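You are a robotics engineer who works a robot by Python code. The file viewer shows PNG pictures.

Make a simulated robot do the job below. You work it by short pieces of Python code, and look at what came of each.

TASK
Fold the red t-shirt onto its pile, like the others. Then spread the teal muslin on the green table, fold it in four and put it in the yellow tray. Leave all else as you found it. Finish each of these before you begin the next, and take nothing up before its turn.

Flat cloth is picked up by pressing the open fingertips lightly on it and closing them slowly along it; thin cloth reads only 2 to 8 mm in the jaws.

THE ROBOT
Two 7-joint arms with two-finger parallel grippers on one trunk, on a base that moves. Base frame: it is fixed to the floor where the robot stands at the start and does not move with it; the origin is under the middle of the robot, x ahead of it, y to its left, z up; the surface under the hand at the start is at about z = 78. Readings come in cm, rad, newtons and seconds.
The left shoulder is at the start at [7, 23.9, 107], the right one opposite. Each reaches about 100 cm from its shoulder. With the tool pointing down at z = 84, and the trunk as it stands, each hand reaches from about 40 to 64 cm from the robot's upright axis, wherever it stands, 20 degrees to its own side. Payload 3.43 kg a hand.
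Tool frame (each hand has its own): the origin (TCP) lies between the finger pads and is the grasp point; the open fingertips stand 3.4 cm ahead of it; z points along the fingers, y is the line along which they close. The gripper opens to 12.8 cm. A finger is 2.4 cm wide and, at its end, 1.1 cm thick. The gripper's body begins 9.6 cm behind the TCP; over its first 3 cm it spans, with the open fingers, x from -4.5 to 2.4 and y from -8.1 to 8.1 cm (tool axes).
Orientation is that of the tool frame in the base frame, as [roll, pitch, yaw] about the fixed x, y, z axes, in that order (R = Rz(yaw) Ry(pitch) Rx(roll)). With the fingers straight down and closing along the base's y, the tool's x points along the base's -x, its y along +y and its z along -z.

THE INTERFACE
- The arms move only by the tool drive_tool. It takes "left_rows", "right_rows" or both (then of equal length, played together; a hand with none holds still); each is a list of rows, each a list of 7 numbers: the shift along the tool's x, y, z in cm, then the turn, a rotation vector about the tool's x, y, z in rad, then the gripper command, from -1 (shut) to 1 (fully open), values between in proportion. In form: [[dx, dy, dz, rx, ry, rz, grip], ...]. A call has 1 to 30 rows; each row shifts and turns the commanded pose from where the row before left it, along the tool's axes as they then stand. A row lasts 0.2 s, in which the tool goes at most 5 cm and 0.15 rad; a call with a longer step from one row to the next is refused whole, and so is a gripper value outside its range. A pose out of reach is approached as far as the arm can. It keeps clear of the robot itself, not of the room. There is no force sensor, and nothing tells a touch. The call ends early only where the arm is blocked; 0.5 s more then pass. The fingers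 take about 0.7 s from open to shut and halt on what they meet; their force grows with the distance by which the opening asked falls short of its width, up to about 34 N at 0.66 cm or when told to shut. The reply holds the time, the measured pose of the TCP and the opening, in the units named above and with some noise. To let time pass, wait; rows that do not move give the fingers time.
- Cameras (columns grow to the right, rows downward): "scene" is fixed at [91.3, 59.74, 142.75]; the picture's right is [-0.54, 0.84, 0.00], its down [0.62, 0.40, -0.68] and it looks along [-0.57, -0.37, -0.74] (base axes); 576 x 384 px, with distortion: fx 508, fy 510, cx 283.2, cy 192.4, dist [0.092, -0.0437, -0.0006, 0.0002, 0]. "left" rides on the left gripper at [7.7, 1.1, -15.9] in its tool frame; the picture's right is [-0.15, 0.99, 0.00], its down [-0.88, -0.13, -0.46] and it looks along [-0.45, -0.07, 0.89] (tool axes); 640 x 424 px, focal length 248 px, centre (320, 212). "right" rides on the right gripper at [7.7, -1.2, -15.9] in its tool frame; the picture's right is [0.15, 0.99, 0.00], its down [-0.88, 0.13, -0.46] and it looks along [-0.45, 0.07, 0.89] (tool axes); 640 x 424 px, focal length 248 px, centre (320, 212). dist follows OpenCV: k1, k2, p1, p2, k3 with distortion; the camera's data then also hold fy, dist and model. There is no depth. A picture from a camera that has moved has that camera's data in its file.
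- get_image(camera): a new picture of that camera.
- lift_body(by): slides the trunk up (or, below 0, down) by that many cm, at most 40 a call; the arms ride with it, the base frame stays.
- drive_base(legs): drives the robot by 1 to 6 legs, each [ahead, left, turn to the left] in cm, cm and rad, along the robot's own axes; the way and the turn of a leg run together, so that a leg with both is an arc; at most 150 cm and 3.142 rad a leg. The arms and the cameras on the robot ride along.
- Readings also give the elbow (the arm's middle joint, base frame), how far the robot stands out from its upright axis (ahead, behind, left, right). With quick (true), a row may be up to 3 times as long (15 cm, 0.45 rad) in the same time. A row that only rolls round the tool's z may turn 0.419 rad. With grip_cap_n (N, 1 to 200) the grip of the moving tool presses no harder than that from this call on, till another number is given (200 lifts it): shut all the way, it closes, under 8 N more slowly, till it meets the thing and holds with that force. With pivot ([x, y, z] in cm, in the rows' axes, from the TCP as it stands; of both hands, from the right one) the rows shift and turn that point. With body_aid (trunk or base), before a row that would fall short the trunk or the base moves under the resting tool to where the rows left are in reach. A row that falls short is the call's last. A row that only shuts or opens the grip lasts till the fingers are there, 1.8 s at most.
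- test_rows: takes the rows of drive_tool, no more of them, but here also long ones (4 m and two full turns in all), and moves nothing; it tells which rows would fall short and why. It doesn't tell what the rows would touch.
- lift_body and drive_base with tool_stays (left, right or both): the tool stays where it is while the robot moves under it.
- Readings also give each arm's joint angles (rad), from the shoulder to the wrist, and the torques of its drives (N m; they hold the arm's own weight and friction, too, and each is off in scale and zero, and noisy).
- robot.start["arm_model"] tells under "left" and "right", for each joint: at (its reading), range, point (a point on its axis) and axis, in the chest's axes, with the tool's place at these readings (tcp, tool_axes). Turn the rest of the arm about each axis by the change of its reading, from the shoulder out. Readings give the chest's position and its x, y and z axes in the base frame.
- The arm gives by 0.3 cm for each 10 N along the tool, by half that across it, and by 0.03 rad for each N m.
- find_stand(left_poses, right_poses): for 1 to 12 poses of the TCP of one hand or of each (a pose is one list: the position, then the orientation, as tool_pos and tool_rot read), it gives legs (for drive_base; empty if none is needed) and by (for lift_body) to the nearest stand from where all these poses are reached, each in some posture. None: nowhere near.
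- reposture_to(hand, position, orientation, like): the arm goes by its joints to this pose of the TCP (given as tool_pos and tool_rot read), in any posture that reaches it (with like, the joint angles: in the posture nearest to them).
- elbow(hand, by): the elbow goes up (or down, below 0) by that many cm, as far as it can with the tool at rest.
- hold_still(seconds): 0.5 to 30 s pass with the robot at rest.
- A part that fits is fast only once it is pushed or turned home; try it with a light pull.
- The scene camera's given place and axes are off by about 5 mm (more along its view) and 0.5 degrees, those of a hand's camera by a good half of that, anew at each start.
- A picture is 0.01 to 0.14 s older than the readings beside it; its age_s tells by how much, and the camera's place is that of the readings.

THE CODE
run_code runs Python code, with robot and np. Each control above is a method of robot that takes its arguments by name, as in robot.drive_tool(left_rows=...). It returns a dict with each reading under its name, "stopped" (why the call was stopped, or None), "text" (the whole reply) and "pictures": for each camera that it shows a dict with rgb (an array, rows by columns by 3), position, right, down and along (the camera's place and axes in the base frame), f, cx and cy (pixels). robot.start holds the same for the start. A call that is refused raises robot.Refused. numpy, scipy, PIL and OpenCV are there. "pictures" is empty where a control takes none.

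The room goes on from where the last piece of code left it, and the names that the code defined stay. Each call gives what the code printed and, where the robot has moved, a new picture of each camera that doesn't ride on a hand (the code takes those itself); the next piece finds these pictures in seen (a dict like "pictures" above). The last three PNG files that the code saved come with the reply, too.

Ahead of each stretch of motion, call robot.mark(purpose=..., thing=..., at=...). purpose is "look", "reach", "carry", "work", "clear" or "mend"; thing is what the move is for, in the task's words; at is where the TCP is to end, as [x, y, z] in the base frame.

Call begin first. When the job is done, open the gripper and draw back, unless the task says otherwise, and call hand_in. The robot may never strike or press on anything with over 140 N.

Request:
begin()

```text
The code runs in /workdir/runs/start0.
time_s: 0.0
left_tool_pos: [45.57, 49.69, 101.3]
left_tool_rot: [-3.142, 0.0, 3.14]
left_grip_width: 12.8
left_joint angles: [1.74, 1.347, -1.244, 1.936, 1.794, -2.011, 0.642]
left_joint torques: [17.52, -3.41, 10.98, -0.9, 0.06, -0.11, 0.04]
left_elbow: [19.2, 65.0, 110.1]
right_tool_pos: [44.09, 3.19, 97.35]
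right_tool_rot: [-3.14, 0.0, 3.142]
right_grip_width: 12.8
right_joint angles: [1.527, 0.138, -1.11, 1.993, 1.724, -2.002, 1.878]
right_joint torques: [23.24, 0.21, 9.04, -1.82, 0.06, 0.02, -0.22]
right_elbow: [49.9, -26.89, 106.6]
trunk travel left (down, up): [-55.0, 39.0]
robot x, y, heading: [0.21, -0.14, 0.002]
stands out: [57.0, 30.0, 73.0, 35.0]
chest position: [0.38, 0.22, 106.95]
chest axes: [[1.0, 0.0, -0.0035], [0.0, 1.0, -0.002], [0.0035, 0.002, 1.0]]
at 0 s; pictures: scene
```

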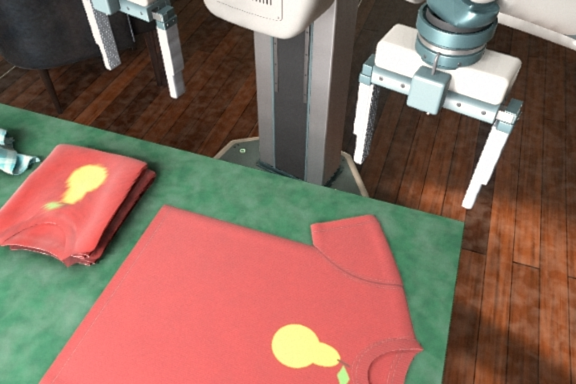

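```python
from PIL import Image
import json
print(robot.start.keys())
for k,v in robot.start.items():
    if k not in('pictures','text'): print(k,v)
def save(p,name,s=2):
    im=Image.fromarray(p['rgb']); im=im.resize((im.width*s,im.height*s),Image.LANCZOS); im.save(name)
P0={}
for c in ['scene','left','right']:
    r=robot.get_image(camera=c)
    p=r['pictures'][c]; P0[c]=p
    print(c,{k:v for k,v in p.items() if k!='rgb'})
    save(p,c+'.png')
```

```text
dict_keys(['stopped', 'text', 'time_s', 'left_tool_pos', 'left_tool_rot', 'left_grip_width', 'left_joint angles', 'left_joint torques', 'left_elbow', 'right_tool_pos', 'right_tool_rot', 'right_grip_width', 'right_joint angles', 'right_joint torques', 'right_elbow', 'trunk travel left (down, up)', 'robot x, y, heading', 'stands out', 'chest position', 'chest axes', 'pictures', 'arm_model'])
stopped None
time_s 0.0
left_tool_pos [45.57, 49.69, 101.3]
left_tool_rot [-3.142, 0.0, 3.14]
left_grip_width 12.8
left_joint angles [1.74, 1.347, -1.244, 1.936, 1.794, -2.011, 0.642]
left_joint torques [17.52, -3.41, 10.98, -0.9, 0.06, -0.11, 0.04]
left_elbow [19.2, 65.0, 110.1]
right_tool_pos [44.09, 3.19, 97.35]
right_tool_rot [-3.14, 0.0, 3.142]
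right_grip_width 12.8
right_joint angles [1.527, 0.138, -1.11, 1.993, 1.724, -2.002, 1.878]
right_joint torques [23.24, 0.21, 9.04, -1.82, 0.06, 0.02, -0.22]
right_elbow [49.9, -26.89, 106.6]
trunk travel left (down, up) [-55.0, 39.0]
robot x, y, heading [0.21, -0.14, 0.002]
stands out [57.0, 30.0, 73.0, 35.0]
chest position [0.38, 0.22, 106.95]
chest axes [[1.0, 0.0, -0.0035], [0.0, 1.0, -0.002], [0.0035, 0.002, 1.0]]
arm_model {'left': {'at': [1.74062, 1.3467, -1.24425, 1.93487, 1.79437, -2.01132, 0.64263], 'range': [[-1.15192, 2.96706], [-0.40143, 2.56563], [-2.56563, 2.56563], [0.03491, 2.51327], [-2.86234, 2.86234], [-2.00713, 2.00713], [-3.00197, 3.00197]], 'point': [[6.62, 16.11, 0.09], [6.62, 23.73, 0.11], [9.44, 36.26, 0.63], [18.79, 64.8, 3.38], [28.21, 61.66, 8.68], [44.7, 49.19, 18.51], [44.74, 49.21, 13.01]], 'axis': [[0.0, -1.0, -0.002], [-0.1724, -0.002, 0.985], [-0.2189, -0.9749, -0.0403], [0.4713, -0.0695, -0.8792], [-0.7204, 0.5447, -0.4292], [-0.6006, -0.7995, -0.0066], [-0.0065, -0.0034, 1.0]], 'slides': [False, False, False, False, False, False, False], 'tcp': [44.85, 49.27, -5.09], 'tool_axes': [[-1.0, 0.0017, -0.0065], [0.0016, 1.0, 0.0034], [0.0065, 0.0034, -1.0]]}, 'right': {'at': [1.52786, 0.13771, -1.10933, 1.99369, 1.72421, -2.00224, 1.87867], 'range': [[-1.15192, 2.96706], [-0.40143, 2.56563], [-2.56563, 2.56563], [0.03491, 2.51327], [-2.86234, 2.86234], [-2.00713, 2.00713], [-3.00197, 3.00197]], 'point': [[6.62, -16.55, 0.03], [6.62, -24.16, 0.01], [19.34, -25.93, -0.49], [49.48, -27.15, -0.23], [49.62, -17.06, 4.76], [43.25, 2.72, 14.35], [43.29, 2.74, 8.85]], 'axis': [[0.0, -1.0, -0.002], [-0.0394, 0.002, -0.9992], [0.9898, -0.1372, -0.0393], [-0.0258, -0.4429, 0.8962], [-0.2782, 0.8642, 0.4191], [0.9528, 0.3034, 0.007], [0.0063, 0.0032, -1.0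]], 'slides': [False, False, False, False, False, False, False], 'tcp': [43.4, 2.8, -9.25], 'tool_axes': [[-1.0, -0.0004, -0.0063], [-0.0004, 1.0, 0.0032], [0.0063, 0.0032, -1.0]]}}
scene {'position': array([ 91.3 ,  59.74, 142.75]), 'right': array([-0.5405,  0.8414,  0.    ]), 'down': array([ 0.6202,  0.3984, -0.6758]), 'along': array([-0.5686, -0.3652, -0.7371]), 'f': 508.0, 'cx': 283.2, 'cy': 192.4, 'fy': 510.0, 'dist': array([ 0.092 , -0.0437, -0.0006,  0.0002,  0.    ]), 'model': 'radial', 'age_s': 0.095}
left {'position': array([ 37.91,  50.85, 117.19]), 'right': array([1.483e-01, 9.890e-01, 3.000e-04]), 'down': array([ 0.88  , -0.1322,  0.4564]), 'along': array([ 0.4514, -0.0675, -0.8898]), 'f': 247.8, 'cx': 320.0, 'cy': 212.0, 'age_s': 0.05}
right {'position': array([ 36.35,   2.01, 113.25]), 'right': array([-0.1465,  0.9892, -0.    ]), 'down': array([0.8802, 0.1304, 0.4563]), 'along': array([ 0.4513,  0.0669, -0.8898]), 'f': 247.8, 'cx': 320.0, 'cy': 212.0, 'age_s': 0.028}
at 0 s; pictures: scene.png, left.png, right.png
```

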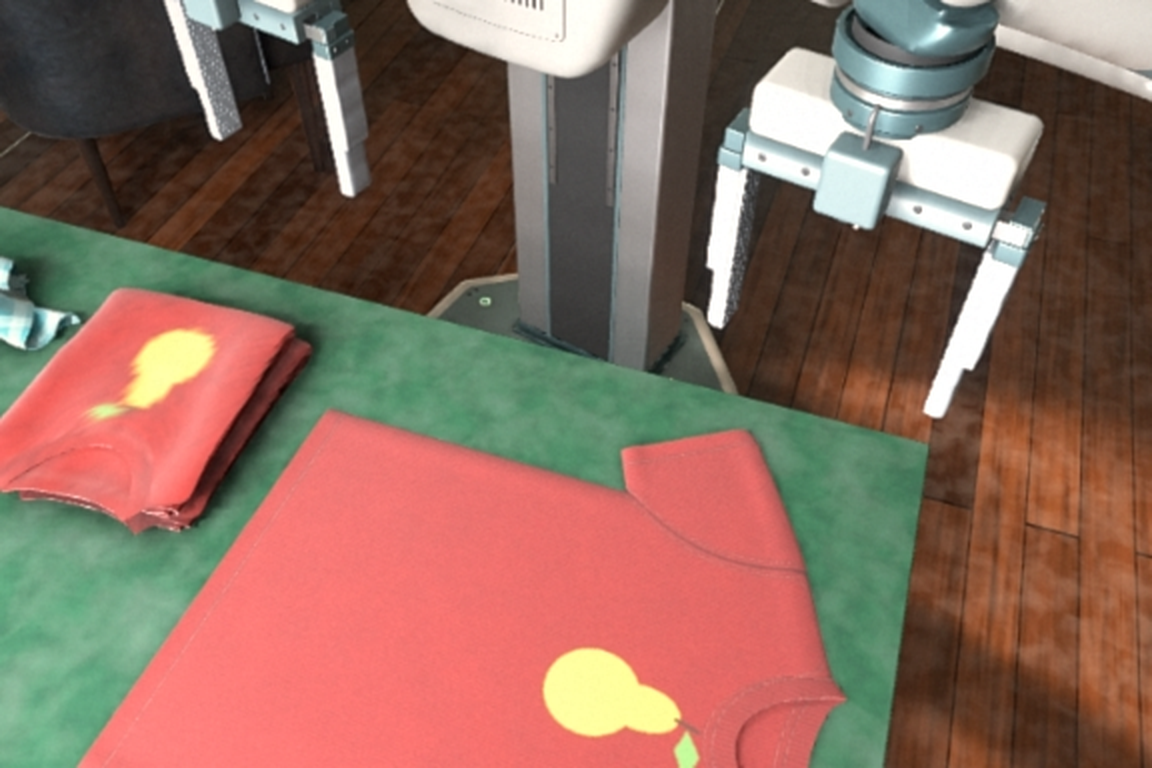

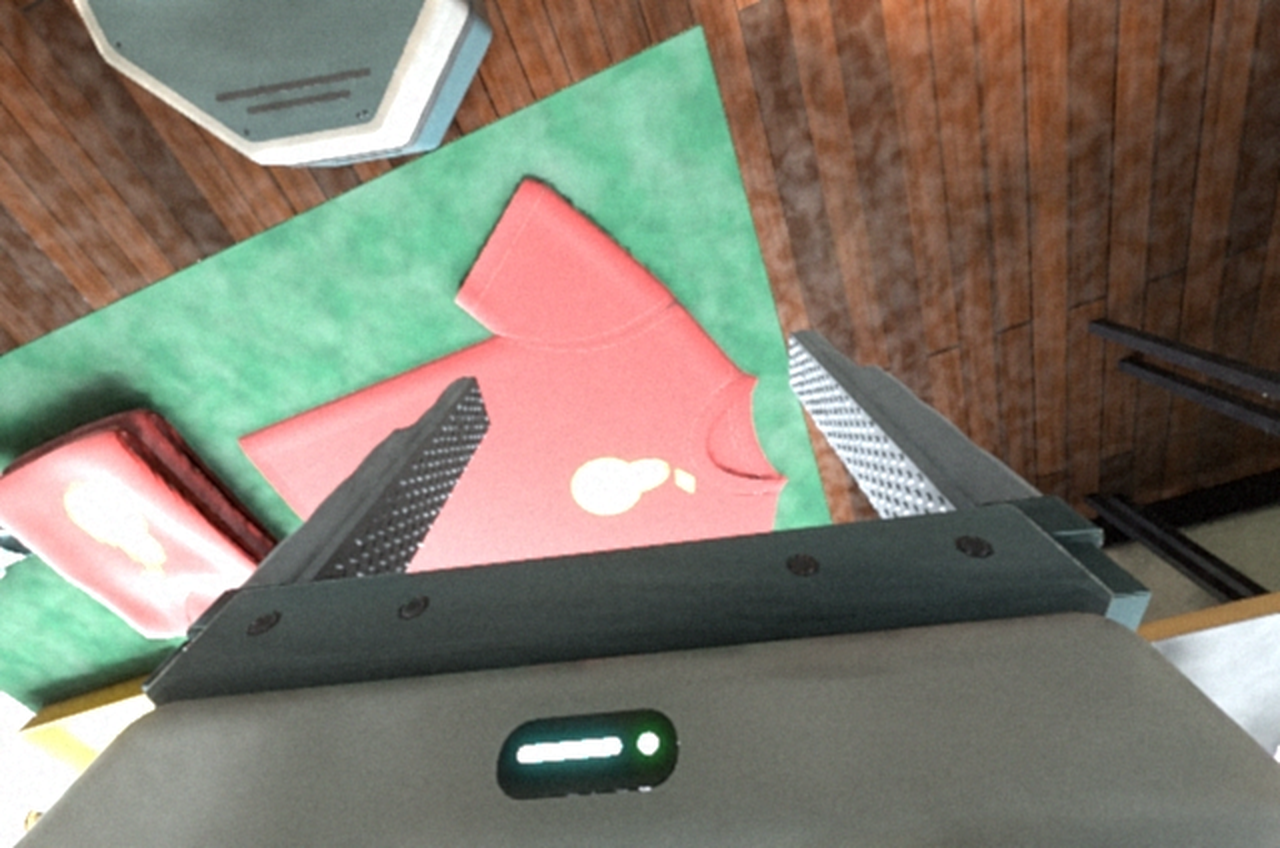

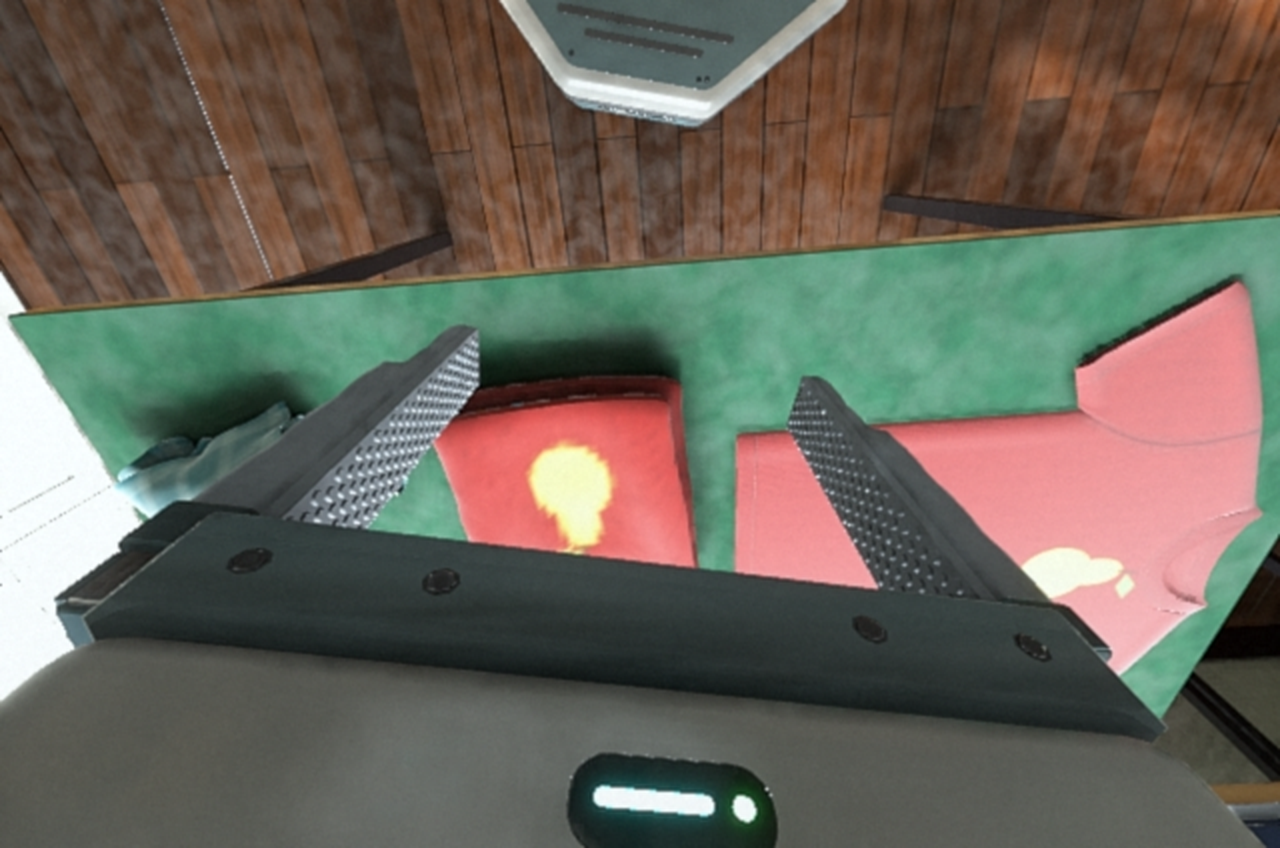

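```python
import cv2
from scipy.spatial.transform import Rotation as Rot
def proj(p,X):
    X=np.asarray(X,float); d=X-p['position']
    z=d@p['along']; x=(d@p['right'])/z; y=(d@p['down'])/z
    if 'dist' in p and p.get('dist') is not None:
        k1,k2,p1,p2,k3=p['dist']; r2=x*x+y*y
        r2c=np.minimum(r2,1.2)
        g=1+k1*r2c+k2*r2c**2+k3*r2c**3
        x,y=x*g+2*p1*x*y+p2*(r2+2*x*x), y*g+p1*(r2+2*y*y)+2*p2*x*y
    u=p['f']*x+p['cx']; v=p.get('fy',p['f'])*y+p['cy']
    u=np.where(z>0,u,-1e4)
    return np.stack([u,v],-1)
def ray(p,u,v):
    x=(u-p['cx'])/p['f']; y=(v-p['cy'])/p.get('fy',p['f'])
    if 'dist' in p and p.get('dist') is not None:
        K=np.eye(3); q=cv2.undistortPoints(np.array([[[x,y]]],float),K,np.array(p['dist'],float))[0,0]; x,y=q
    d=p['along']+x*p['right']+y*p['down']; return d/np.linalg.norm(d)
def bp(p,u,v,z=78):
    d=ray(p,u,v); return p['position']+d*(z-p['position'][2])/d[2]
def tri(obs):
    A=np.zeros((3,3));b=np.zeros(3)
    for p,u,v in obs:
        d=ray(p,u,v);M=np.eye(3)-np.outer(d,d);A+=M;b+=M@p['position']
    X=np.linalg.solve(A,b)
    return X,[np.round(proj(p,X)-[u,v],1) for p,u,v in obs]
def ortho(p,name=None,z=78,xr=(25,115),yr=(-70,70),s=9,grid=10,pts=()):
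    xs=xr[1]-(np.arange(int((xr[1]-xr[0])*s))+.5)/s; ys=yr[1]-(np.arange(int((yr[1]-yr[0])*s))+.5)/s
    X,Y=np.meshgrid(xs,ys,indexing='ij')
    uv=proj(p,np.stack([X,Y,np.full_like(X,z)],-1)).astype(np.float32)
    im=cv2.remap(p['rgb'],uv[...,0],uv[...,1],cv2.INTER_CUBIC)
    im=np.ascontiguousarray(im)
    if grid:
        ov=im.copy()
        for x in range(int(np.ceil(xr[0]/grid))*grid,int(xr[1])+1,grid):
            r=int((xr[1]-x)*s); cv2.line(ov,(0,r),(im.shape[1],r),(255,255,255),1)
        for y in range(int(np.ceil(yr[0]/grid))*grid,int(yr[1])+1,grid):
            c=int((yr[1]-y)*s); cv2.line(ov,(c,0),(c,im.shape[0]),(255,255,255),1)
        im=cv2.addWeighted(im,.65,ov,.35,0)
        for x in range(int(np.ceil(xr[0]/grid))*grid,int(xr[1])+1,grid):
            r=int((xr[1]-x)*s); cv2.putText(im,str(x),(2,r-2),0,.45,(255,255,0),1)
        for y in range(int(np.ceil(yr[0]/grid))*grid,int(yr[1])+1,grid):
            c=int((yr[1]-y)*s); cv2.putText(im,str(y),(c+2,12),0,.45,(255,255,0),1)
    for q in pts:
        cv2.circle(im,(int((yr[1]-q[1])*s),int((xr[1]-q[0])*s)),3,(0,0,255),-1)
    if name: Image.fromarray(im).save(name)
    return im
for c in P0: ortho(P0[c],'o_'+c+'.png')
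S,L,R_=P0['scene'],P0['left'],P0['right']
print('table corner',tri([(S,928/2,443/2),(L,701/2,26/2)]))
print('hem corner',tri([(S,328/2,410/2),(L,239/2,439/2),(R_,737/2,434/2)]))
print('sleeve',tri([(S,750/2,430/2),(L,531/2,177/2),(R_,1241/2,279/2)]))
print('sleeve2',tri([(S,622/2,450/2),(L,456/2,300/2),(R_,1076/2,368/2)]))
print('collar',tri([(S,845/2,699/2),(L,756/2,377/2),(R_,1262/2,512/2)]))
print('pile',tri([(S,294/2,326/2),(L,122/2,431/2),(R_,664/2,400/2)]))
```

```text
table corner (array([30.44813979, 55.86735303, 77.58639443]), [array([0.3, 0. ]), array([-0.3,  0.1])])
hem corner (array([54.11601562, 12.23762802, 77.97353896]), [array([ 1.6, -2. ]), array([2.6, 0.6]), array([-2.1,  0.4])])
sleeve (array([37.22155741, 43.3416311 , 78.43010825]), [array([ 1.7, -2. ]), array([ 0.6, -0.1]), array([-4.7,  1.9])])
sleeve2 (array([44.79290752, 35.57494137, 78.54317111]), [array([ 1.8, -2.2]), array([1.3, 0.5]), array([-3.6,  1. ])])
collar (array([54.79154075, 58.56807299, 78.36488015]), [array([ 1.3, -3.5]), array([2.2, 0.4]), array([-5.2,  0.2])])
pile (array([50.57803579,  5.75427873, 81.05598318]), [array([ 0.7, -0.1]), array([0.2, 0.2]), array([-0.6,  0.2])])
at 0 s; pictures: o_scene.png, o_left.png, o_right.png
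```

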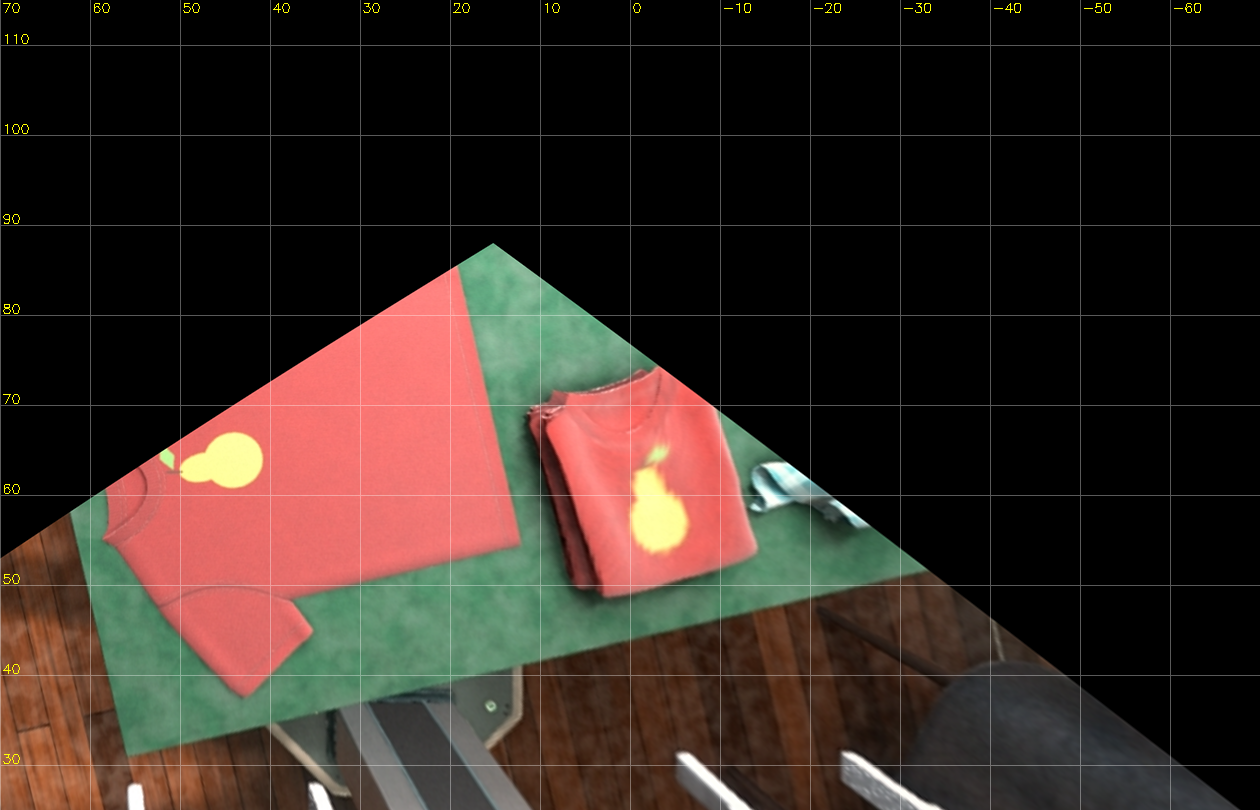

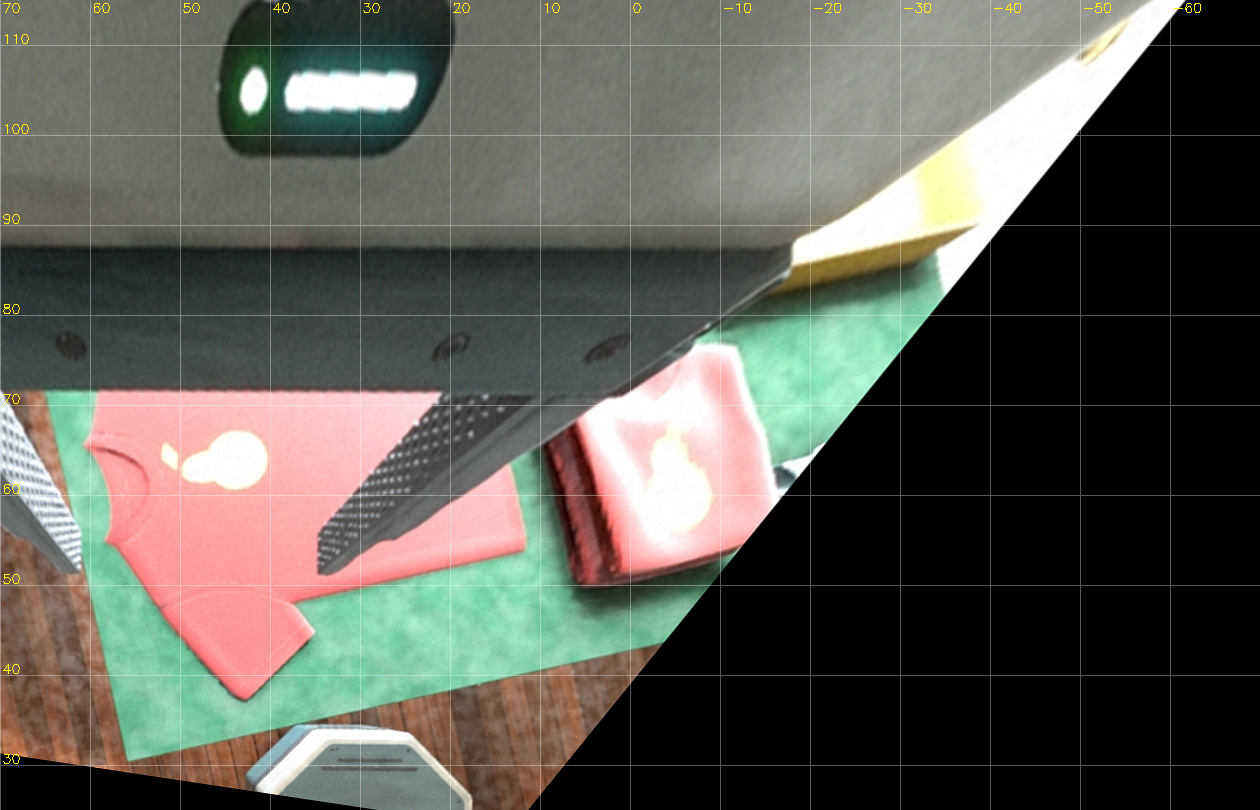

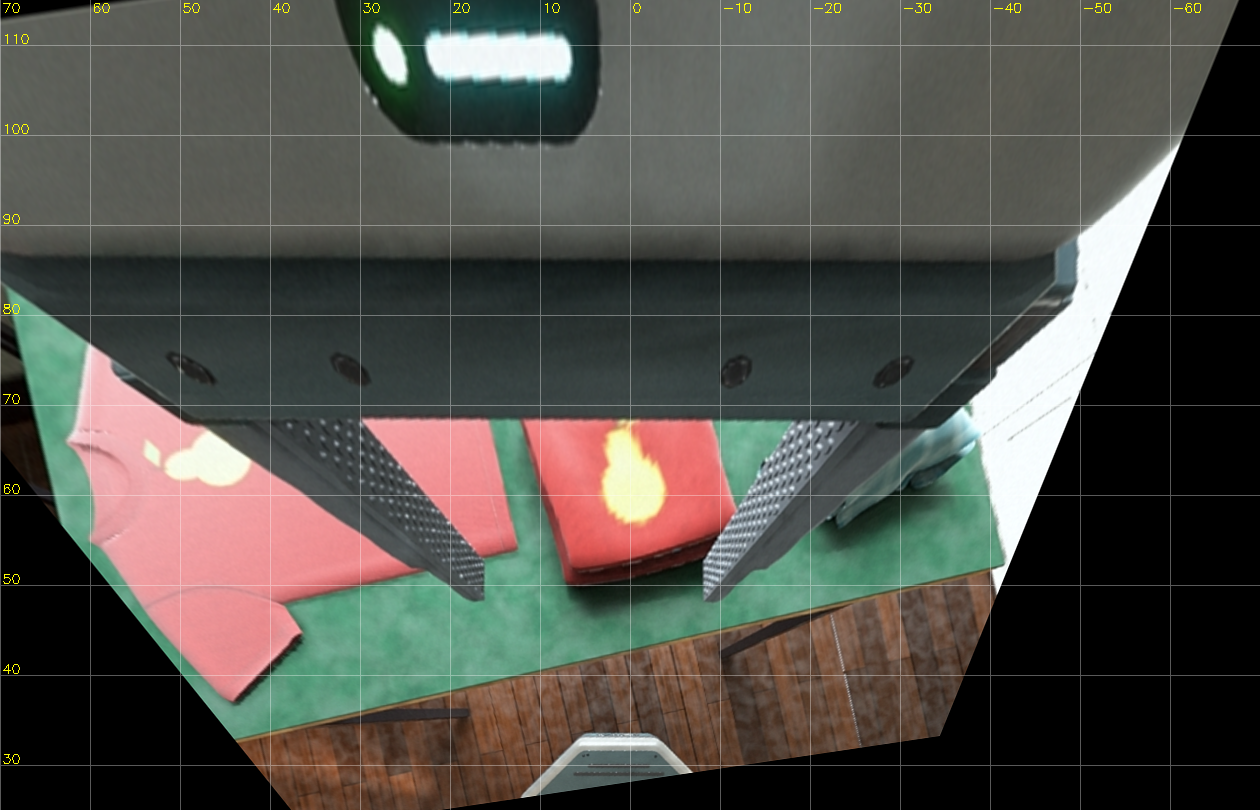

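```python
def avg(cam,n=6):
    ps=[robot.get_image(camera=cam)['pictures'][cam] for i in range(n)]
    p=dict(ps[-1]); p['rgb']=np.mean([q['rgb'].astype(float) for q in ps],0).round().astype(np.uint8); return p
def crop(p,box,name,s=6,gamma=1):
    a=(255*(p['rgb']/255.)**gamma).astype(np.uint8)
    im=Image.fromarray(a).crop(box); im=im.resize((im.width*s,im.height*s),Image.BICUBIC); im.save(name)
S=avg('scene');R_=avg('right');L=avg('left')
crop(S,(0,120,190,290),'a.png',6,.8)
crop(R_,(190,160,400,300),'b.png',6,.7)
crop(S,(280,190,460,384),'c.png',5,1.3)
print('legs',bp(R_,885/2,204/2,0),bp(R_,450/2,238/2,0))
print('base front',bp(R_,570/2,100/2,15),bp(R_,700/2,120/2,15))
```

```text
legs [35.12158351 53.6429041   0.        ] [ 55.25500005 -36.5500228    0.        ]
base front [ 27.79596764 -11.06126982  15.        ] [27.41707801 10.9699581  15.        ]
at 0 s; pictures: a.png, b.png, c.png
```

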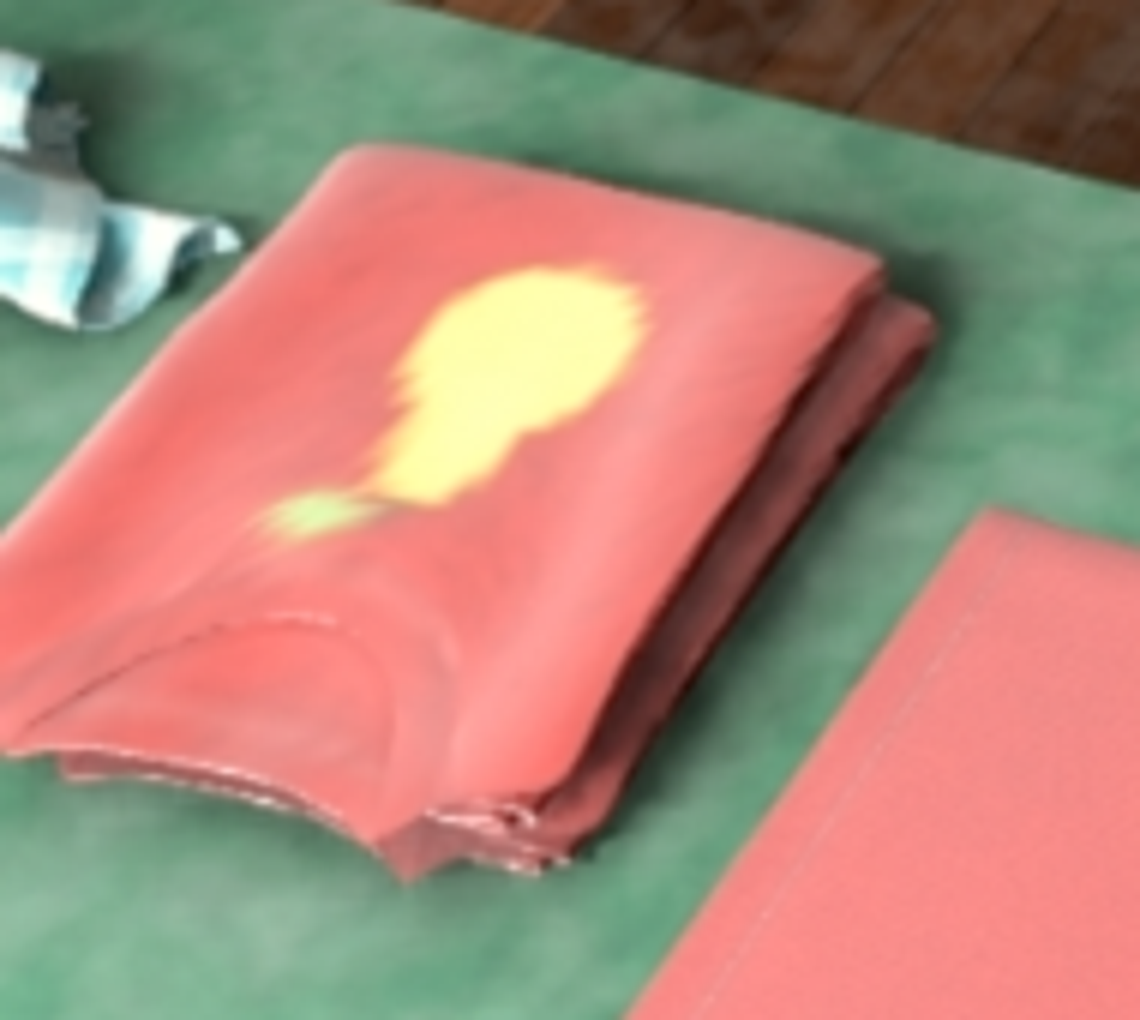

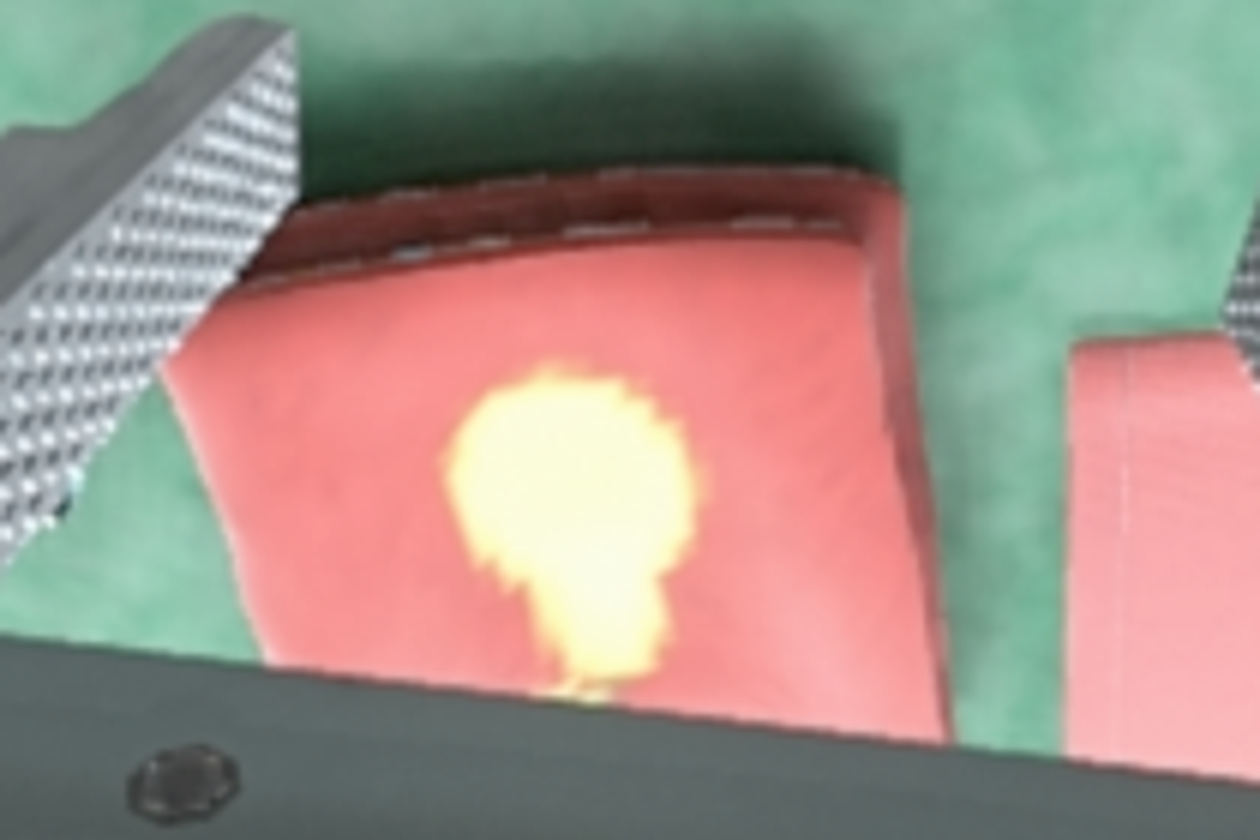

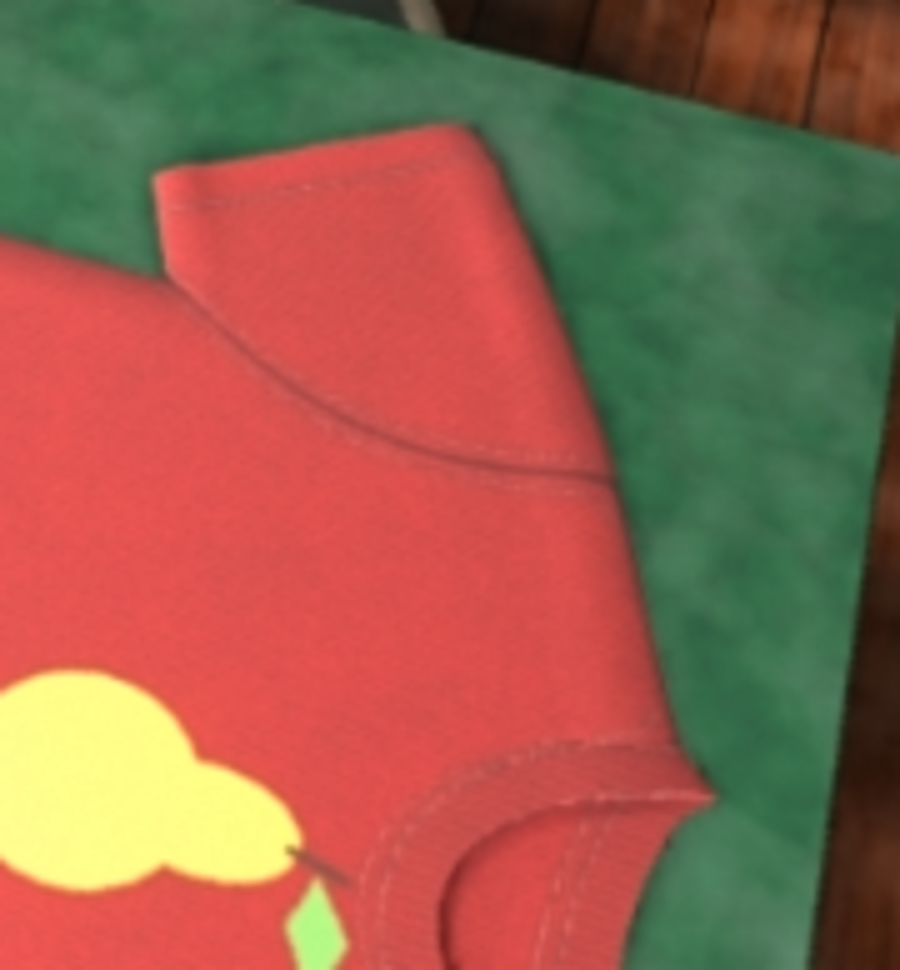

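```python
for uv in [(0,209),(430,317),(740,396),(928,443),(884,766)]: print(bp(S,uv[0]/2,uv[1]/2,77.8).round(1))
for uv in [(0,355),(701,26),(830,520)]: print('L',bp(L,uv[0]/2,uv[1]/2,77.8).round(1))
TH=np.radians(12.5)
RT=Rot.from_euler('z',TH).as_matrix()
def t2b(p): return RT@np.asarray(p,float)
def b2t(p): return RT.T@np.asarray(p,float)
def tcam(p):
    q=dict(p)
    for k in('position','right','down','along'): q[k]=b2t(p[k])
    return q
St,Lt,Rt=tcam(S),tcam(L),tcam(R_)
ortho(St,'a.png',z=78.2,xr=(38,95),yr=(-40,52),s=13,grid=5)
ortho(St,'b.png',z=81.5,xr=(45,80),yr=(-32,4),s=25,grid=5)
ortho(Rt,'c.png',z=81.5,xr=(45,80),yr=(-32,4),s=25,grid=5)
AM=robot.start['arm_model']
def fk(h,q,full=False):
    m=AM[h]; R=np.eye(3); t=np.zeros(3); pts=[];ax=[]
    for i in range(7):
        a=np.array(m['axis'][i]);a=a/np.linalg.norm(a);p=np.array(m['point'][i])
        pts.append(R@p+t);ax.append(R@a)
        Ri=Rot.from_rotvec(a*(q[i]-m['at'][i])).as_matrix()
        t=R@(p-Ri@p)+t; R=R@Ri
    P=R@np.array(m['tcp'])+t; O=R@np.array(m['tool_axes']).T
    return (P,O,np.array(pts),np.array(ax)) if full else (P,O)
def ik(h,P,O,q0,it=80):
    q=np.array(q0,float); rg=np.array(AM[h]['range'])
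    for k in range(it):
        p,o,pts,ax=fk(h,q,True)
        e=np.r_[(P-p)/30,Rot.from_matrix(O@o.T).as_rotvec()]
        if np.abs(e).max()<1e-3: break
        J=np.vstack([np.cross(ax,p-pts).T/30,ax.T])
        w=np.ones(7)
        for _ in range(2):
            Jw=J*w
            dq=Jw.T@np.linalg.solve(Jw@Jw.T+1e-3*np.eye(6),e)
            w[((q>=rg[:,1]-.021)&(dq>0))|((q<=rg[:,0]+.021)&(dq<0))]=0
        dq*=min(1,.3/np.abs(dq).max()); q=np.clip(q+dq,rg[:,0]+.02,rg[:,1]-.02)
    return q,np.abs(e).max()
def down(yaw=0,tilt=0,tdir=0):
    # yaw 0: camera toward the robot, fingers close along Y. tilt: fingers lean toward azimuth tdir
    R=Rot.from_euler('z',np.radians(yaw)).as_matrix()@np.diag([-1.,1,-1])
    a=np.radians(tdir); ax=np.array([np.sin(a),-np.cos(a),0])
    return Rot.from_rotvec(ax*np.radians(tilt)).as_matrix()@R
for h,sg in(('left',1),('right',-1)):
  for yaw in(0,-90*sg,90*sg):
    for dz in(-35,-25,-15,-5,5):
        s=''
        for x in range(25,90,5):
            q,e=ik(h,np.array([x,20*sg,dz]),down(yaw),AM[h]['at']); s+=' %d'%x if e<2e-3 else ' --'
        print(h,yaw,dz,s)
```

```text
[ 51.8 -32.9  77.8]
[40.9 12.4 77.8]
[34.3 40.8 77.8]
[30.7 55.8 77.8]
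[57.9 62.3 77.8]
L [43.6 -3.9 77.8]
L [30.5 55.9 77.8]
L [71.3 64.9 77.8]
left 0 -35  -- -- -- 40 45 50 55 60 65 70 75 80 --
left 0 -25  -- -- -- 40 45 50 55 60 65 70 75 80 --
left 0 -15  -- -- -- 40 45 50 55 60 65 70 75 80 --
left 0 -5  -- -- 35 40 45 50 55 60 65 70 75 80 --
left 0 5  25 30 35 40 45 50 55 60 65 70 75 -- --
left -90 -35  -- -- -- 40 45 50 55 60 65 70 75 80 --
left -90 -25  -- -- -- 40 45 50 55 60 65 70 75 80 --
left -90 -15  -- -- -- 40 45 50 55 60 65 70 75 80 --
left -90 -5  -- -- 35 40 45 50 55 60 65 70 75 80 --
left -90 5  25 30 35 40 45 50 55 60 65 70 75 -- --
left 90 -35  -- -- -- 40 45 50 55 60 65 70 75 80 --
left 90 -25  -- -- -- -- -- 50 55 60 65 70 75 80 --
left 90 -15  -- -- -- 40 45 50 55 60 65 70 75 80 --
left 90 -5  -- -- 35 40 45 50 55 60 65 70 75 80 --
left 90 5  25 30 35 40 45 50 55 60 65 70 75 -- --
right 0 -35  -- -- -- 40 45 50 55 60 65 70 75 80 --
right 0 -25  -- -- -- 40 45 50 55 60 65 70 75 80 --
right 0 -15  -- -- -- 40 45 50 55 60 65 70 75 80 --
right 0 -5  -- -- 35 40 45 50 55 60 65 70 75 80 --
right 0 5  25 30 35 40 45 50 55 60 65 70 75 -- --
right 90 -35  -- -- -- 40 45 50 55 60 65 70 75 80 --
right 90 -25  -- -- -- 40 45 50 55 60 65 70 75 80 --
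right 90 -15  -- -- -- 40 45 50 55 60 65 70 75 80 --
right 90 -5  -- -- 35 40 45 50 55 60 65 70 75 80 --
right 90 5  25 30 35 40 45 50 55 60 65 70 75 -- --
right -90 -35  -- -- -- 40 45 50 55 60 65 70 75 80 --
right -90 -25  -- -- -- -- -- 50 55 60 65 70 75 80 --
right -90 -15  -- -- -- 40 45 50 55 60 65 70 75 80 --
right -90 -5  -- -- 35 40 45 50 55 60 65 70 75 80 --
right -90 5  25 30 35 40 45 50 55 60 65 70 75 -- --
at 0 s; pictures: a.png, b.png, c.png
```

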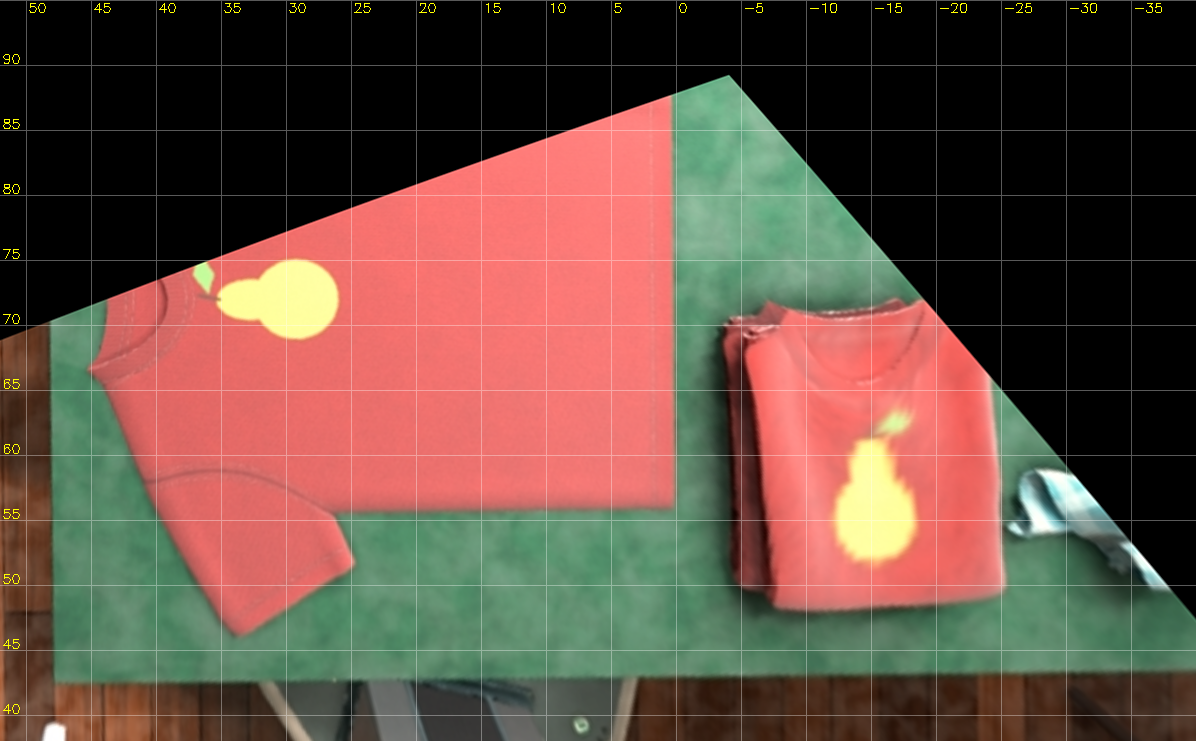

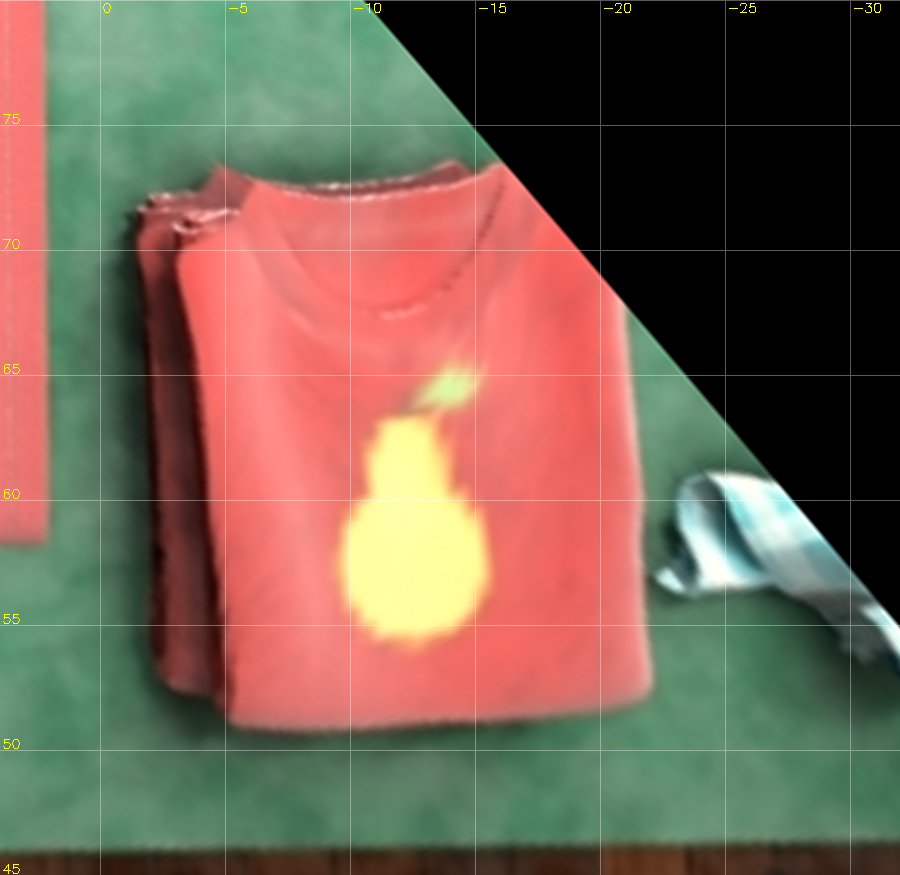

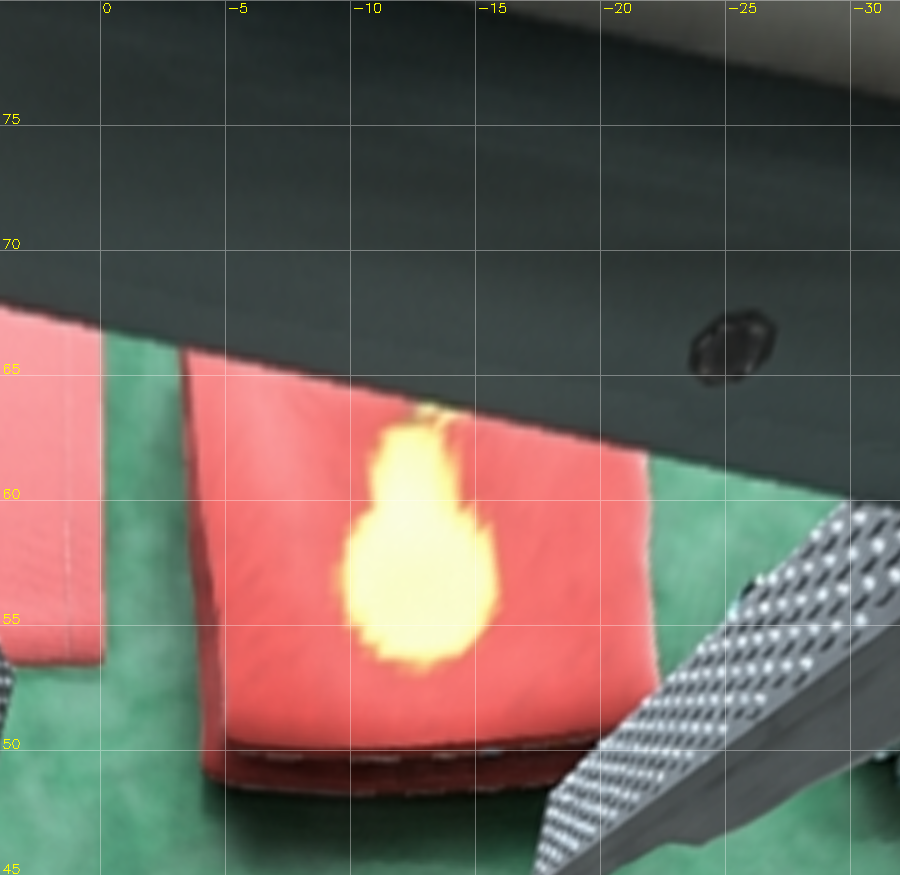

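```python
ortho(Lt,'a.png',z=0,xr=(-60,140),yr=(-60,220),s=4,grid=20)
ortho(Rt,'b.png',z=0,xr=(-60,140),yr=(-160,120),s=4,grid=20)
from scipy.interpolate import PchipInterpolator, CubicSpline
from scipy.spatial.transform import Slerp
ST={'r':robot.start}; CMD={}; GR={'left':12.8,'right':12.8}
def meas(h,r=None):
    r=r or ST['r']
    return b2t(r[h+'_tool_pos']), RT.T@Rot.from_euler('xyz',r[h+'_tool_rot']).as_matrix()
def sync(hs=('left','right')):
    for h in hs: CMD[h]=meas(h)
sync()
def rep(r=None):
    r=r or ST['r']
    if r.get('stopped'): print('STOPPED',r['stopped'])
    for h in('left','right'):
        p,R=meas(h,r)
        print(h,p.round(2),'err',(p-CMD[h][0]).round(2),'rot err',np.degrees(Rot.from_matrix(R@CMD[h][1].T).as_rotvec()).round(1),'w',r[h+'_grip_width'],'q',np.round(r[h+'_joint angles'],2),'tq',np.round(r[h+'_joint torques'],1),'elb',b2t(r[h+'_elbow']).round(0))
    print('t',r['time_s'],'chest',b2t(r['chest position']).round(1),'hd',round(np.degrees(r['robot x, y, heading'][2]-TH),1))
def path(h,wps,start=None):
    # wps: (n_rows,pos,R,width); None keeps the value. Smooth through the waypoints.
    p,R=start or CMD[h]; w=GR[h]
    T=[0];Ps=[np.array(p,float)];Rs=[R];Ws=[w]
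    for n,pp,RR,ww in wps:
        T.append(T[-1]+n);Ps.append(Ps[-1] if pp is None else np.array(pp,float));Rs.append(Rs[-1] if RR is None else RR);Ws.append(Ws[-1] if ww is None else ww)
    t=np.arange(1,T[-1]+1)
    Pi=PchipInterpolator(T,np.array(Ps))(t); Ri=Slerp(T,Rot.from_matrix(np.array(Rs)))(t).as_matrix(); Wi=np.interp(t,T,Ws)
    return list(zip(Pi,Ri,Wi))
def torows(h,seq,start=None):
    p,R=start or CMD[h]; rows=[]
    for P,O,w in seq:
        rows.append([*map(float,R.T@(P-p)),*map(float,Rot.from_matrix(R.T@O).as_rotvec()),float(np.clip(w/6.4-1,-1,1))]); p,R=P,O
    return rows
def pad(seqs):
    n=max(len(s) for s in seqs.values())
    return {h:s+[s[-1]]*(n-len(s)) for h,s in seqs.items()},n
def play(seqs,test=False,quiet=False,**kw):
    seqs,n=pad(seqs)
    allr={h:np.array(torows(h,s)) for h,s in seqs.items()}
    for h,a in allr.items():
        ms,mr=np.linalg.norm(a[:,:3],axis=1).max(),np.linalg.norm(a[:,3:6],axis=1).max()
        if test: print(h,'rows',n,'max step',round(ms,2),round(mr,3))
        elif not kw.get('quick'): assert ms<=5 and mr<=.15,(h,ms,mr)
    if test:
        k=int(np.ceil(n/30)); 
        a={h+'_rows':torows(h,s[::-1][::k][::-1]) for h,s in seqs.items()}
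        print(robot.test_rows(**a)['text']); return
    for i in range(0,n,30):
        r=robot.drive_tool(**{h+'_rows':a[i:i+30].tolist() for h,a in allr.items()},**kw); ST['r']=r
        for h,s in seqs.items():
            P,O,w=s[min(i+30,n)-1]; CMD[h]=(P,O); GR[h]=w
        if r['stopped']: print(r['text']); sync(tuple(seqs)); break
    if not quiet: rep()
    return r
def go(left=None,right=None,**kw):
    return play({h:path(h,w) for h,w in(('left',left),('right',right)) if w},**kw)
def mark(purpose,thing,at): robot.mark(purpose=purpose,thing=thing,at=[round(float(v),1) for v in t2b(at)])
def shot(cam,n=3): return tcam(avg(cam,n))
def base_to(X,Y,hd=0,**kw):
    x,y,a=ST['r']['robot x, y, heading']; g=t2b([X,Y,0])[:2]-[x,y]; da=TH+np.radians(hd)-a
    # leg along the robot's own axes while it turns (arc)
    if abs(da)>1e-4:
        V=np.array([[np.sin(da),-(1-np.cos(da))],[1-np.cos(da),np.sin(da)]])/da
    else: V=np.eye(2)
    c,s=np.cos(a),np.sin(a); l=np.linalg.solve(V,np.array([[c,s],[-s,c]])@g)
    r=robot.drive_base(legs=[[float(l[0]),float(l[1]),float(da)]],**kw); ST['r']=r; sync(); rep(); return r
rep()
print(robot.test_rows(left_rows=[[0,0,5,0,0,0,1]]))
```

```text
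left [ 55.24  38.65 101.3 ] err [0. 0. 0.] rot err [0. 0. 0.] w 12.8 q [ 1.74  1.35 -1.24  1.94  1.79 -2.01  0.64] tq [17.5 -3.4 11.  -0.9  0.1 -0.1  0. ] elb [ 33.  59. 110.]
right [43.74 -6.43 97.35] err [0. 0. 0.] rot err [0. 0. 0.] w 12.8 q [ 1.53  0.14 -1.11  1.99  1.72 -2.    1.88] tq [23.2  0.2  9.  -1.8  0.1  0.  -0.2] elb [ 43. -37. 107.]
t 0.0 chest [4.00e-01 1.00e-01 1.07e+02] hd -12.4
{'stopped': None, 'text': 'every row is in reach', 'every row is in reach': '', 'pictures': {}}
at 0 s; pictures: scene, a.png, b.png
```

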